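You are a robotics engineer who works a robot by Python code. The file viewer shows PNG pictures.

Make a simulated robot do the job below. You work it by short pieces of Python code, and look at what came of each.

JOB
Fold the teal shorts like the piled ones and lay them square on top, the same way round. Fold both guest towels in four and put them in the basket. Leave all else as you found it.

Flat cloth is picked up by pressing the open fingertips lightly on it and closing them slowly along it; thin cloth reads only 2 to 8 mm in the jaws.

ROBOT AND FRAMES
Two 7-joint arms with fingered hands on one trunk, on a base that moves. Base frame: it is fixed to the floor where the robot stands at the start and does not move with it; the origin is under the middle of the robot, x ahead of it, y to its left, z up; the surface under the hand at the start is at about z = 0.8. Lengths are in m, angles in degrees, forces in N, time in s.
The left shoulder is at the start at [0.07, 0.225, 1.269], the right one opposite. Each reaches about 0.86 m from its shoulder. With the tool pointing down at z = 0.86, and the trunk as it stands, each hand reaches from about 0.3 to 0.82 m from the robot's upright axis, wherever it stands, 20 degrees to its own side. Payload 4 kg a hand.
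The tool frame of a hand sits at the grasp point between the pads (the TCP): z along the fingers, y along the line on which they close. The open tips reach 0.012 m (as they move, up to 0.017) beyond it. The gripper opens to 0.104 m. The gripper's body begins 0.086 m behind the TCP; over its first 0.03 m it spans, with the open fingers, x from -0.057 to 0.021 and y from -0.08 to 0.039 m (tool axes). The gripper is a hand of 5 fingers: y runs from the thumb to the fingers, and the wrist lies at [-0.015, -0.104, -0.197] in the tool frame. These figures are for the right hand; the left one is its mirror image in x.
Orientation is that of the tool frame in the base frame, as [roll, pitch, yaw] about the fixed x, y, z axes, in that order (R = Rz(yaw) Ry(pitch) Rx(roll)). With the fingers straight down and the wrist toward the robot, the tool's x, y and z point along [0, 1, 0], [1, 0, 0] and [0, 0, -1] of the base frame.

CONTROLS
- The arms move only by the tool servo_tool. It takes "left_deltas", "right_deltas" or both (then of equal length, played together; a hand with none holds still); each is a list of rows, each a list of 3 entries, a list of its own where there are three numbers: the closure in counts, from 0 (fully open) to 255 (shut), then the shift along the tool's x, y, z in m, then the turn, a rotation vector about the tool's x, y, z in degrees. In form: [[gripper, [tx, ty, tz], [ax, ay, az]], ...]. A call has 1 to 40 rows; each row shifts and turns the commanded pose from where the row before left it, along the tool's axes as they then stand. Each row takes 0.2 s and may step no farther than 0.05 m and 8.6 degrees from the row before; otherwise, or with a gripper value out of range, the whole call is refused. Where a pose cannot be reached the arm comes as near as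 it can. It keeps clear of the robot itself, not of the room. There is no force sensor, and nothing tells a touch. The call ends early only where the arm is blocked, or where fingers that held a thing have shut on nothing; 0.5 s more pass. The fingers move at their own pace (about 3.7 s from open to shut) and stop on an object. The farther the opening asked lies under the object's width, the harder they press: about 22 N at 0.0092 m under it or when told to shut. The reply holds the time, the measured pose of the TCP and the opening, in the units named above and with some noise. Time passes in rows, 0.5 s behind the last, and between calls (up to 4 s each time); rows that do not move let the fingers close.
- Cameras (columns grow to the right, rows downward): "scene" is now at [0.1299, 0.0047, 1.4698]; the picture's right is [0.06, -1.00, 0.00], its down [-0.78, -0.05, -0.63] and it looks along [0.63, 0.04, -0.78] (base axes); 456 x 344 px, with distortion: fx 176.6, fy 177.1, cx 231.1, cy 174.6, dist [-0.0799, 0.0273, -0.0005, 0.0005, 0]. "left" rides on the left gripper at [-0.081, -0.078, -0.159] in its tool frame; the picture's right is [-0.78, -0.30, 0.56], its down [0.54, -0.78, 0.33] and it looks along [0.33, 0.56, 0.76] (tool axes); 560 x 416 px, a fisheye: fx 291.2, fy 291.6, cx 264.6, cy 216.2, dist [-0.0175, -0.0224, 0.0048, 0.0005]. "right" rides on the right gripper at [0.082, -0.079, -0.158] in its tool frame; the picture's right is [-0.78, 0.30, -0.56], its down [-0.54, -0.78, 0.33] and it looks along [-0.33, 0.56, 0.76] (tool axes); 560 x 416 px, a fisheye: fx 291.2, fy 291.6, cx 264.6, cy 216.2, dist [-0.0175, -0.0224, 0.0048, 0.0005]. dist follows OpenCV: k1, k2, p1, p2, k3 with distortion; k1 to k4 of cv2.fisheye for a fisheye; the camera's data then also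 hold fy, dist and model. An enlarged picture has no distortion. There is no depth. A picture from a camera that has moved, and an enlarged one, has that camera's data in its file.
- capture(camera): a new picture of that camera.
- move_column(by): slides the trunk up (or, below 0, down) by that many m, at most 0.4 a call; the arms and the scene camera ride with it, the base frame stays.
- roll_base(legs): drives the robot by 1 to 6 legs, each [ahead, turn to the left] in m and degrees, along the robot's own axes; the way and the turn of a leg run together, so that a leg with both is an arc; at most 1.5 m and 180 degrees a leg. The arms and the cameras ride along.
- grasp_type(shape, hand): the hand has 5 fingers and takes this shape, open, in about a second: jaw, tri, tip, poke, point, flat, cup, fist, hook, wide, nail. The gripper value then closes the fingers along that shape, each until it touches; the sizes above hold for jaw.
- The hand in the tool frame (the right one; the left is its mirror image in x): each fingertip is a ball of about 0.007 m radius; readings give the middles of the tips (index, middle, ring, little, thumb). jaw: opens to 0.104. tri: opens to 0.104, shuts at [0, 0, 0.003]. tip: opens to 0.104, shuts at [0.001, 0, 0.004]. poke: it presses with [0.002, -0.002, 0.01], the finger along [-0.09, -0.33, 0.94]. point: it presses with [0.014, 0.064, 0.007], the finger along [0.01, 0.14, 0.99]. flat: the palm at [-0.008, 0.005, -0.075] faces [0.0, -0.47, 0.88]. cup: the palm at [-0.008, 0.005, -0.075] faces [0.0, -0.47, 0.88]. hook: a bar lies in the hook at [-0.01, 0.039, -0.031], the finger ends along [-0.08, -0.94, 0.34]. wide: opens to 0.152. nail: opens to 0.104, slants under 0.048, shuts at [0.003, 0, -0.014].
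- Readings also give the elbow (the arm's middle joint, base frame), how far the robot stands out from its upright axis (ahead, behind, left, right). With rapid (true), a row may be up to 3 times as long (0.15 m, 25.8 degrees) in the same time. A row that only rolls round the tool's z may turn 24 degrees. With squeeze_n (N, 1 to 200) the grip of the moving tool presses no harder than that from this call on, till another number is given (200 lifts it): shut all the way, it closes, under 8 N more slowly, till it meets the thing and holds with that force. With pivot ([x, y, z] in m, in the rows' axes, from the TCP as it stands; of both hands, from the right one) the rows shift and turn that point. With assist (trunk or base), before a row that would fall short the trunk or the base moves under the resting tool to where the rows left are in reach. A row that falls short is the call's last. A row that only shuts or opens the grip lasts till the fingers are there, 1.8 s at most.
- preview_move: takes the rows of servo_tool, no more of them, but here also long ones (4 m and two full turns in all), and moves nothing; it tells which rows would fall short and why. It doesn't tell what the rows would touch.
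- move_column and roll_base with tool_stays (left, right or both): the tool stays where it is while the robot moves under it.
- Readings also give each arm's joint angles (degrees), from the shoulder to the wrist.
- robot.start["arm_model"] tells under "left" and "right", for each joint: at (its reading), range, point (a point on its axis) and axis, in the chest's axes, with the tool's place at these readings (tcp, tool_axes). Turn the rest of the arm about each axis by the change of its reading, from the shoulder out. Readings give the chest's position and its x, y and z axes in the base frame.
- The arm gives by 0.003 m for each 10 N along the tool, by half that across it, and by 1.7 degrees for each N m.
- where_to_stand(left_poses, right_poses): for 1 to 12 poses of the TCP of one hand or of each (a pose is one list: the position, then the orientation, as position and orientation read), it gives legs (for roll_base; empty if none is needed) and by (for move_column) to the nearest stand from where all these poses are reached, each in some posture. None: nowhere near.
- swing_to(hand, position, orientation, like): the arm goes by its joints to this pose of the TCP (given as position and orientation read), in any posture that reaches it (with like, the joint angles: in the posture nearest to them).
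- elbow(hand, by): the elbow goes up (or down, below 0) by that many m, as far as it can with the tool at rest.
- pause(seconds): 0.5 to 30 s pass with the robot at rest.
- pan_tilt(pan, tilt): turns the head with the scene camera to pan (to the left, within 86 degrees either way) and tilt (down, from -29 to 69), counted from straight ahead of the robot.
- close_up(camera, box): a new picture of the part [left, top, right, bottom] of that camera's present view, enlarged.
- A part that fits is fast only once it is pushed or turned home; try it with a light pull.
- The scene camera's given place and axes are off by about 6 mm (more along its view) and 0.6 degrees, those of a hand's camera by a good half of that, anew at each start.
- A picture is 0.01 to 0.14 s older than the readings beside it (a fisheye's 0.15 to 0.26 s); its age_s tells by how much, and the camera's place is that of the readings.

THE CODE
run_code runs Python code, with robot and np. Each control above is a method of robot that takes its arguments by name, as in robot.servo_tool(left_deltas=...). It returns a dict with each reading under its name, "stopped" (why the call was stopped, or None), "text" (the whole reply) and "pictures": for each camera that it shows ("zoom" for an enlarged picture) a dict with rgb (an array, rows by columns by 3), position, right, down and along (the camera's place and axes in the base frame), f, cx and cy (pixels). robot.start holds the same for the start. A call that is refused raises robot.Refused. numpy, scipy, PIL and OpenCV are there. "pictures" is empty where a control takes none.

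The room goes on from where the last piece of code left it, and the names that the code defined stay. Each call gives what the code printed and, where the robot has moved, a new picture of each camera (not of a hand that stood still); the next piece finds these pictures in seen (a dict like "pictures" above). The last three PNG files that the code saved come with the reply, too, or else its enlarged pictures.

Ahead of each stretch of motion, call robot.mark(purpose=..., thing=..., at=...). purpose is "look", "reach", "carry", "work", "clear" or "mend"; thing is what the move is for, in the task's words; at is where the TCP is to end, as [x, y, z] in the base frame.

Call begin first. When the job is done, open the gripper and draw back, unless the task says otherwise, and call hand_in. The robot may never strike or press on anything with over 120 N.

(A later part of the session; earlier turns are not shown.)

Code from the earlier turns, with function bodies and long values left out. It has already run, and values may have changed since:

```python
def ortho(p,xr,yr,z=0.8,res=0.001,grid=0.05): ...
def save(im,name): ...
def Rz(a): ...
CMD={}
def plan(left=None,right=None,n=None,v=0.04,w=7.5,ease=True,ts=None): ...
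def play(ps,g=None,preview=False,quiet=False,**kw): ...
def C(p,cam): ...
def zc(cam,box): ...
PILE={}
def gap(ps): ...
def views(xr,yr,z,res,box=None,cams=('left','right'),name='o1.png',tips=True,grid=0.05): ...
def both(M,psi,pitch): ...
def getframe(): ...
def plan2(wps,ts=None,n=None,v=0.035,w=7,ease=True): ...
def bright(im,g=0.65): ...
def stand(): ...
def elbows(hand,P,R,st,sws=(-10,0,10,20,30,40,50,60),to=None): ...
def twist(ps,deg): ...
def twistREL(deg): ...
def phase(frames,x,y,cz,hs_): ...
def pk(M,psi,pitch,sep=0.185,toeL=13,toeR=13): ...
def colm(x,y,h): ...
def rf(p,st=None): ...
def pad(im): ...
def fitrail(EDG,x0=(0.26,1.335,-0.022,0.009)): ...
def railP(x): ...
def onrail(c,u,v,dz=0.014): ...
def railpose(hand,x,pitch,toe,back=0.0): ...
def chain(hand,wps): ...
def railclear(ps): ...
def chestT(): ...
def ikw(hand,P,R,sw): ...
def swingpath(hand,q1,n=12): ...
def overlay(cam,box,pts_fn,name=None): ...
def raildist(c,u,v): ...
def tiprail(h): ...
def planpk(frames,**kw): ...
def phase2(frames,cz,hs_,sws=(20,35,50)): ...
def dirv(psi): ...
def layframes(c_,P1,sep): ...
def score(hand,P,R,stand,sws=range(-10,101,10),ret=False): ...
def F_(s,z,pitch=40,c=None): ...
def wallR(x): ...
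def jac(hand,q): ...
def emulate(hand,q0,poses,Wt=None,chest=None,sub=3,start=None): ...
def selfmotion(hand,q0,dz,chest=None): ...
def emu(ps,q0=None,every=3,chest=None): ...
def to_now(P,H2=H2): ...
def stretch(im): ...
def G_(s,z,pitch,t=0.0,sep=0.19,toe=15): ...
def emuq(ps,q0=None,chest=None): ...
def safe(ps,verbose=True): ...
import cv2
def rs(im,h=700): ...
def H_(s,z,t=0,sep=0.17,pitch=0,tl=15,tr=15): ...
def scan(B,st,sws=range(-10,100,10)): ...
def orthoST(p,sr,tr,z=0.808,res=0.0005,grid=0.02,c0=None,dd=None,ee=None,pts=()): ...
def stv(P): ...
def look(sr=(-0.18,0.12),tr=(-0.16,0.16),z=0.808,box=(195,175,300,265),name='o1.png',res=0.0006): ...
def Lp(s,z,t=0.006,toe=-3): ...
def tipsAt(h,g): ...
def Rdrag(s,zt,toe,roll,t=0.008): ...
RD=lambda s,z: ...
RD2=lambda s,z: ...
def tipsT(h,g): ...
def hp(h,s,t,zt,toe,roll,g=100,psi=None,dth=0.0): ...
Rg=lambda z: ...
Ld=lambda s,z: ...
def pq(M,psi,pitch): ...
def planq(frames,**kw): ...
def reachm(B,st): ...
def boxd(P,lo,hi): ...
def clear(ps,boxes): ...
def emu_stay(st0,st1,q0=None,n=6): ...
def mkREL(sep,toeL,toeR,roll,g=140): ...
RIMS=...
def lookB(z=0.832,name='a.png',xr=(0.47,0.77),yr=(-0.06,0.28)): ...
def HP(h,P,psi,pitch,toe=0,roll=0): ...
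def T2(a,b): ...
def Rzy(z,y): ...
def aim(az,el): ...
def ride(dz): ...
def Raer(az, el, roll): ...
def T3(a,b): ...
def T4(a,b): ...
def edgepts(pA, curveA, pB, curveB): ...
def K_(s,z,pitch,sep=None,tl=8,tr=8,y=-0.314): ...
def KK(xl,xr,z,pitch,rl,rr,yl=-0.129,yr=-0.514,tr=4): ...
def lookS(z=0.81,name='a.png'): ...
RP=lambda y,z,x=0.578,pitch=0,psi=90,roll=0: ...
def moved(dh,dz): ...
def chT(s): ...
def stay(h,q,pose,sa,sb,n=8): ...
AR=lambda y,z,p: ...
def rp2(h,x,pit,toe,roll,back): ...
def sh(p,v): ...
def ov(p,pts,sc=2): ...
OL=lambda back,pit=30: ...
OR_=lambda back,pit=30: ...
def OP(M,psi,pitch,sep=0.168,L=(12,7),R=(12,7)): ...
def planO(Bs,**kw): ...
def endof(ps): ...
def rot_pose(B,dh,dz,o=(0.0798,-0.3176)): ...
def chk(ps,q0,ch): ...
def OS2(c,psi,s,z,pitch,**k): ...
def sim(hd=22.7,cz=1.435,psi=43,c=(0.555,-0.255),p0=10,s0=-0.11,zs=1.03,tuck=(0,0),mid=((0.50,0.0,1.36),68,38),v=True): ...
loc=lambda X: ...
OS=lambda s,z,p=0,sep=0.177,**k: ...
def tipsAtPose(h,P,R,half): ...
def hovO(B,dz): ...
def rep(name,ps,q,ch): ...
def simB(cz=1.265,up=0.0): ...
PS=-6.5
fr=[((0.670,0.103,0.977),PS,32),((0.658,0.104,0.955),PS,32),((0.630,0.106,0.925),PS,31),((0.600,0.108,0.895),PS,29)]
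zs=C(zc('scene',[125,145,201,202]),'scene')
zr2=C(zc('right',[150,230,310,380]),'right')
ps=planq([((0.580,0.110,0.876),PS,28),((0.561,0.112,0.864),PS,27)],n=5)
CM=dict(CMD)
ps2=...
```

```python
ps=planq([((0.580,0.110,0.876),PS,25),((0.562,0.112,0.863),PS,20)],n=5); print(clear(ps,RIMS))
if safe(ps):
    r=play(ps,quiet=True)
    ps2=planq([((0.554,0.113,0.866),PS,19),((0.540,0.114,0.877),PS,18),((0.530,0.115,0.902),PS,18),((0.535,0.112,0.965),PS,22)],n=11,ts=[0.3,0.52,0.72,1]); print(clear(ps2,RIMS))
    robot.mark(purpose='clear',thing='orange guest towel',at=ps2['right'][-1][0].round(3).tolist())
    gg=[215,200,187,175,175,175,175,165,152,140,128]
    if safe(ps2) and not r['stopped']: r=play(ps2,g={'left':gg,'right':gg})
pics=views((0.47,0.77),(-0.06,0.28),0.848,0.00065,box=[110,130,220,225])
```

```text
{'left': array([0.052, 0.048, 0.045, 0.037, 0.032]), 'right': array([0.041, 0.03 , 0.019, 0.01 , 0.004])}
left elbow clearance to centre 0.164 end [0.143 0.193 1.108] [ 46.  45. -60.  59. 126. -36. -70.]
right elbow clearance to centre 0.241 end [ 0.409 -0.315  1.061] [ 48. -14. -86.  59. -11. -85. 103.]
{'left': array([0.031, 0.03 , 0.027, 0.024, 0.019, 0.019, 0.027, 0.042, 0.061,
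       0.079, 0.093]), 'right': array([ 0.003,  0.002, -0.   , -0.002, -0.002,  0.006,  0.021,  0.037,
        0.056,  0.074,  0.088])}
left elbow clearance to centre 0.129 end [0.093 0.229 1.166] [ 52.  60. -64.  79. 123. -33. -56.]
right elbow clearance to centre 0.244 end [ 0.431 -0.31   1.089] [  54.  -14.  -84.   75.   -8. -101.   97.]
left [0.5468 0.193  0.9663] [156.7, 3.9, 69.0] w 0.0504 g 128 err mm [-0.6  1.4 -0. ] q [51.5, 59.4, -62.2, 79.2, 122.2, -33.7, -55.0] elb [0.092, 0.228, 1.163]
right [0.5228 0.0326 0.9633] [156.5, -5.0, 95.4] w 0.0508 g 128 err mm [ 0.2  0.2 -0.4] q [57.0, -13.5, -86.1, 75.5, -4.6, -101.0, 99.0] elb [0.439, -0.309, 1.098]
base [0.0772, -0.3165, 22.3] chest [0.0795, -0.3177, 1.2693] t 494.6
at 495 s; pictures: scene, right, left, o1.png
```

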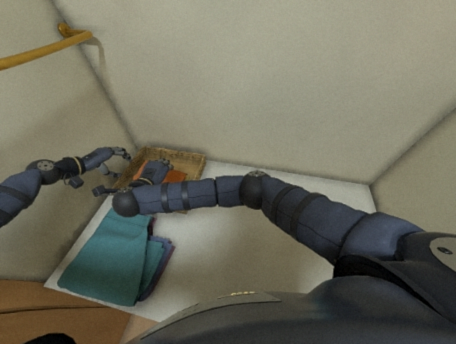

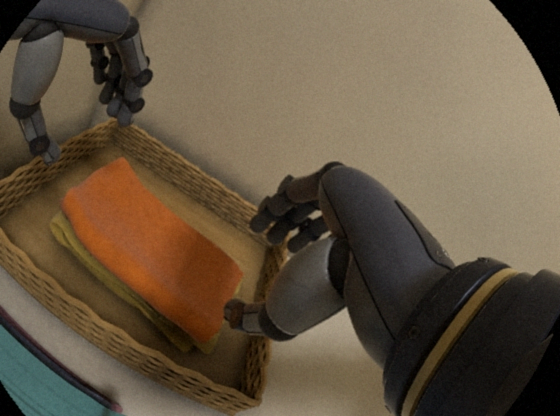

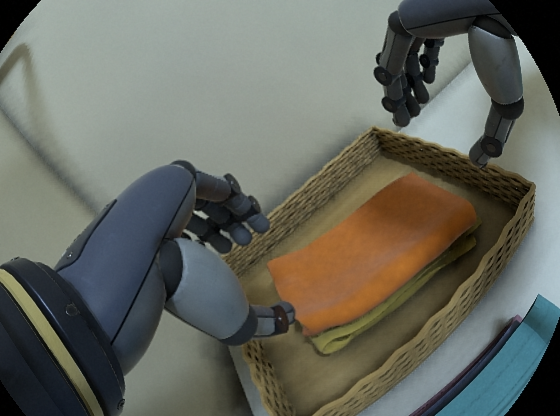

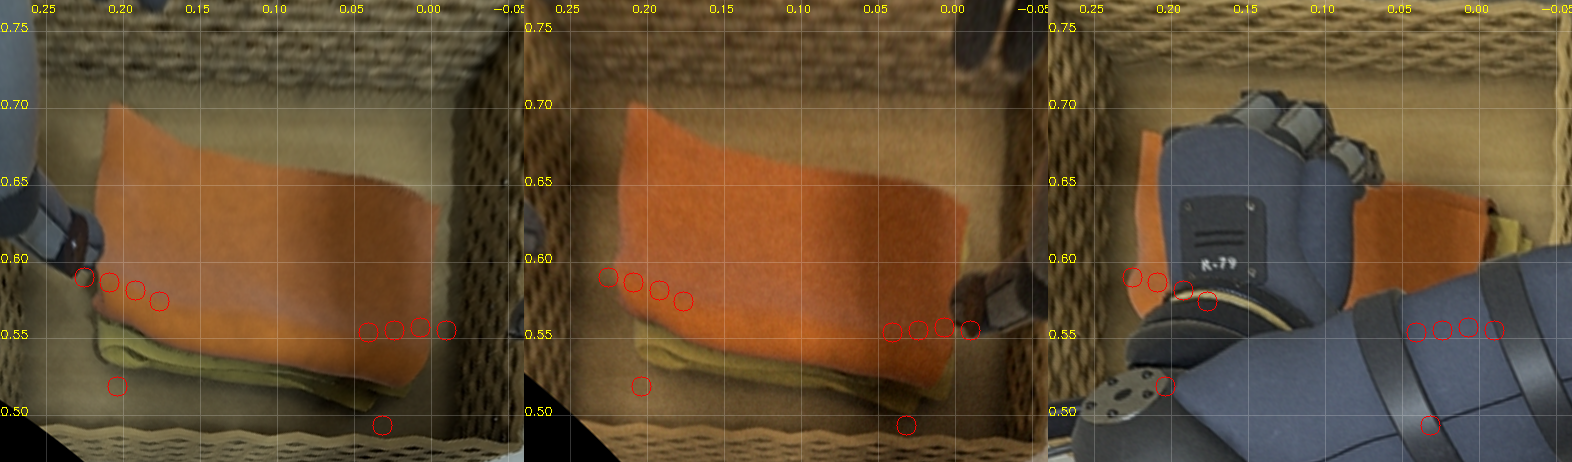

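```python
Lf=HP('left',(0.50,0.12,1.08),15,28,10,6); Rf=HP('right',(0.56,-0.20,1.03),38,30,8,4)
ps=plan(left=[Lf],right=[Rf],v=0.03); n=len(ps['left']); print(n,gap(ps))
robot.mark(purpose='clear',thing='guest towels in the basket',at=Rf[0].round(3).tolist())
if safe(ps):
    gg=np.clip(np.linspace(128,128-14*n,n+1)[1:],0,255); gg[-1]=0
    r=play(ps,g={'left':gg,'right':gg})
```

```text
11 [0.039 0.053 0.072 0.093 0.117 0.142 0.167 0.19  0.211 0.228 0.24 ]
left elbow clearance to centre 0.116 end [0.028 0.242 1.215] [ 55.  74. -64. 124.  33. -37.  53.]
right elbow clearance to centre 0.193 end [ 0.511 -0.648  1.182] [ 67.  51. -92. 134.  -0. -61.  81.]
left [0.5    0.1214 1.0802] [152.2, 0.4, 93.3] w 0.1015 g 0 err mm [0.  1.4 0.2] q [56.7, 74.3, -65.2, 123.7, 32.0, -36.2, 54.1] elb [0.026, 0.242, 1.218]
right [ 0.5604 -0.2     1.0298] [150.2, 0.3, 137.0] w 0.0983 g 0 err mm [ 0.4  0.  -0.2] q [67.1, 51.3, -92.6, 134.1, -0.3, -60.3, 81.2] elb [0.512, -0.648, 1.182]
base [0.0772, -0.3165, 22.3] chest [0.0796, -0.3181, 1.269] t 497.3
at 497 s; pictures: scene, right, left
```

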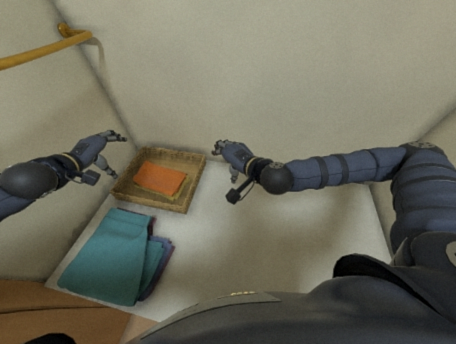

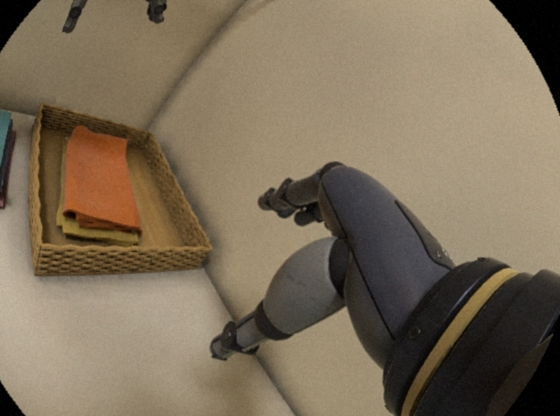

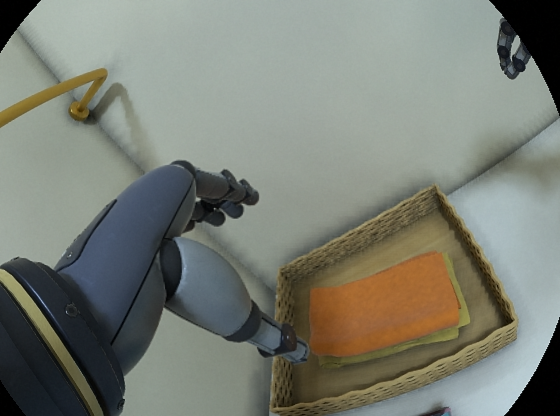

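```python
zr=C(zc('right',[45,160,155,260]),'right'); save(cv2.resize(stretch(zr['rgb']),None,fx=2,fy=2,interpolation=cv2.INTER_CUBIC),'a.png')
zs=C(zc('scene',[122,148,198,205]),'scene'); save(cv2.resize(stretch(zs['rgb']),None,fx=2,fy=2,interpolation=cv2.INTER_CUBIC),'b.png')
zp=C(zc('scene',[45,198,190,315]),'scene'); save(cv2.resize(stretch(zp['rgb']),None,fx=2,fy=2,interpolation=cv2.INTER_CUBIC),'c.png')
```

```text
at 497 s; pictures: a.png, b.png, c.png
```

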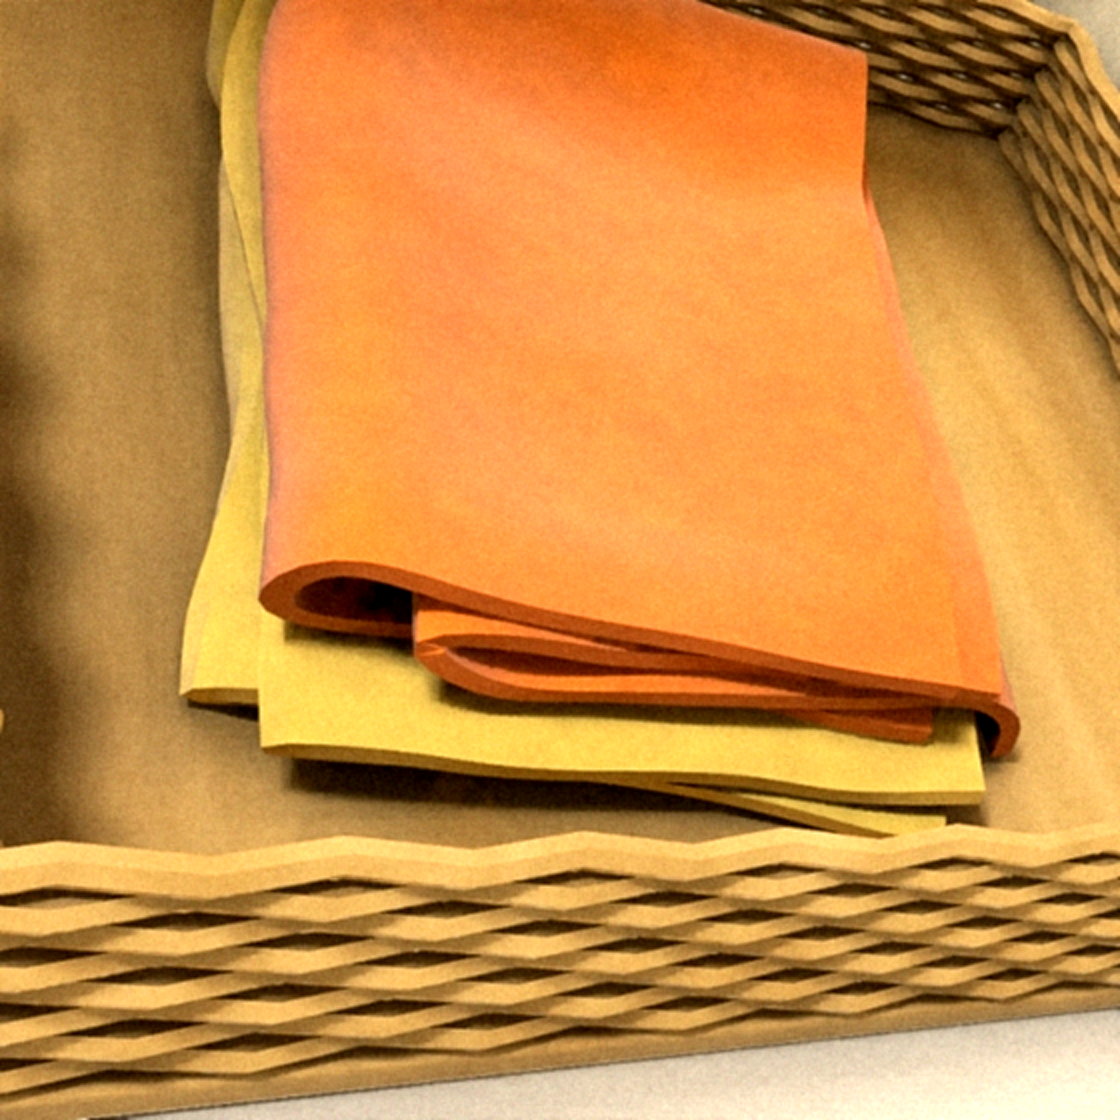

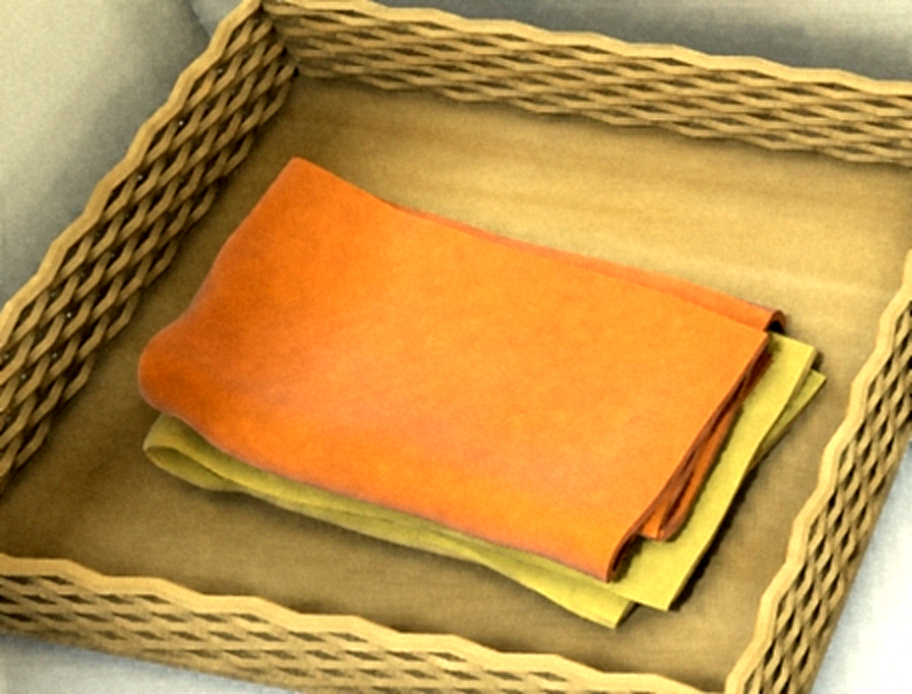

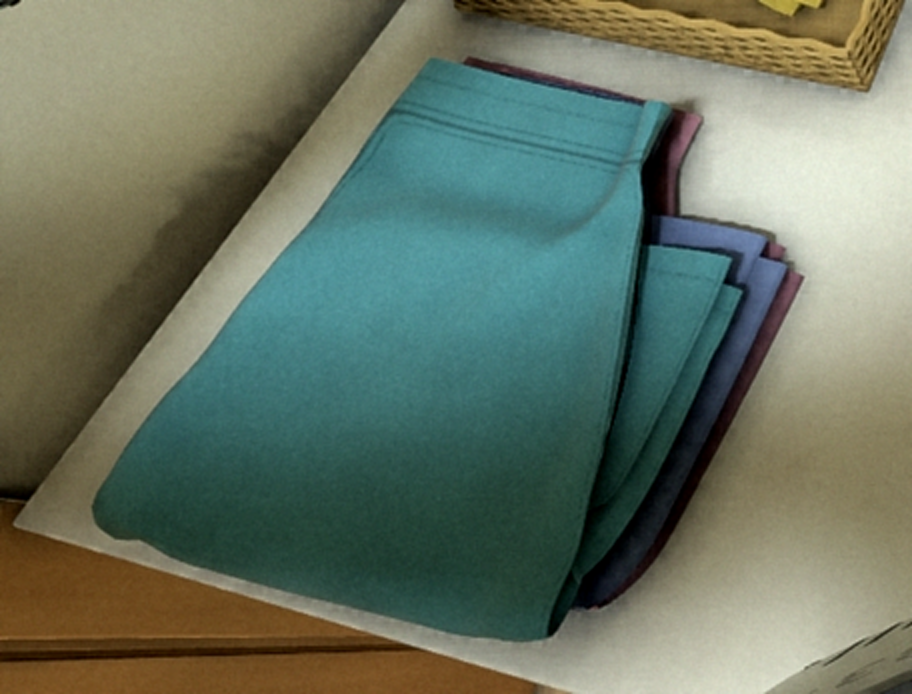

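```python
print(type(PILE), PILE if not isinstance(PILE,dict) else {k:np.round(v,3).tolist() for k,v in PILE.items()})
s0=C(robot.start['pictures']['scene'],'scene')
xr,yr=(0.08,0.80),(-0.12,0.36)
sn=C(robot.capture(camera='scene')['pictures']['scene'],'scene')
a=ortho(dict(s0,rgb=stretch(s0['rgb'])),xr,yr,z=0.83,res=0.001); b=ortho(dict(sn,rgb=stretch(sn['rgb'])),xr,yr,z=0.85,res=0.001)
save(np.hstack([a,b]),'a.png')
save(np.hstack([cv2.resize(s0['rgb'],None,fx=1.7,fy=1.7),cv2.resize(sn['rgb'],None,fx=1.7,fy=1.7)]),'b.png')
```

```text
<class 'dict'> {'waistL': [0.43, 0.263, 0.824], 'waistR': [0.428, 0.072, 0.821], 'foldL': [0.167, 0.262, 0.83], 'foldR': [0.156, -0.009, 0.825], 'hem1': [0.344, -0.031, 0.837], 'hem2': [0.339, -0.046, 0.821]}
at 497 s; pictures: a.png, b.png
```

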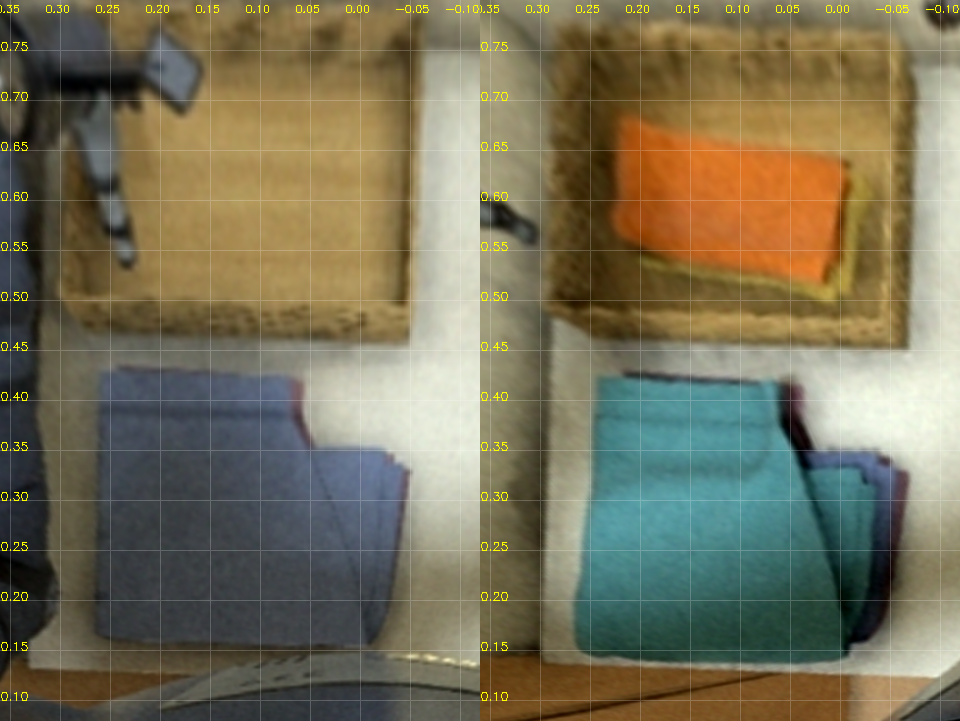

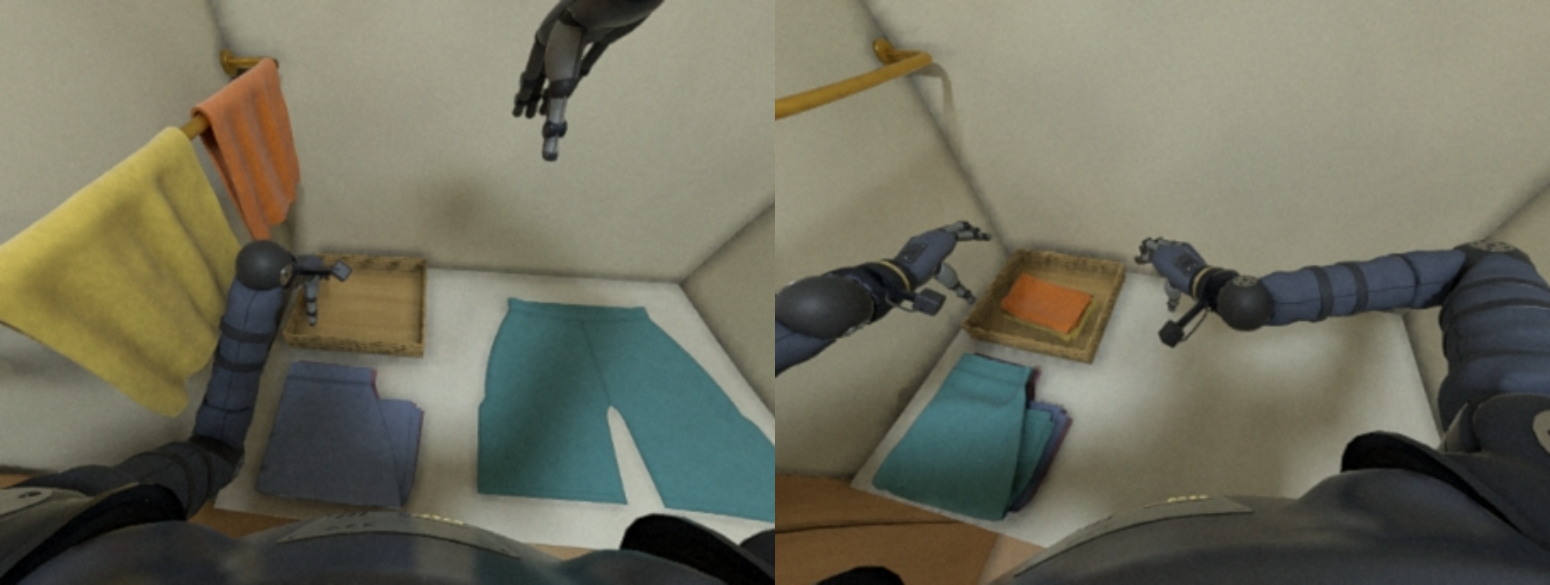

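Request:
hand_in()

```text
Handed in.
```

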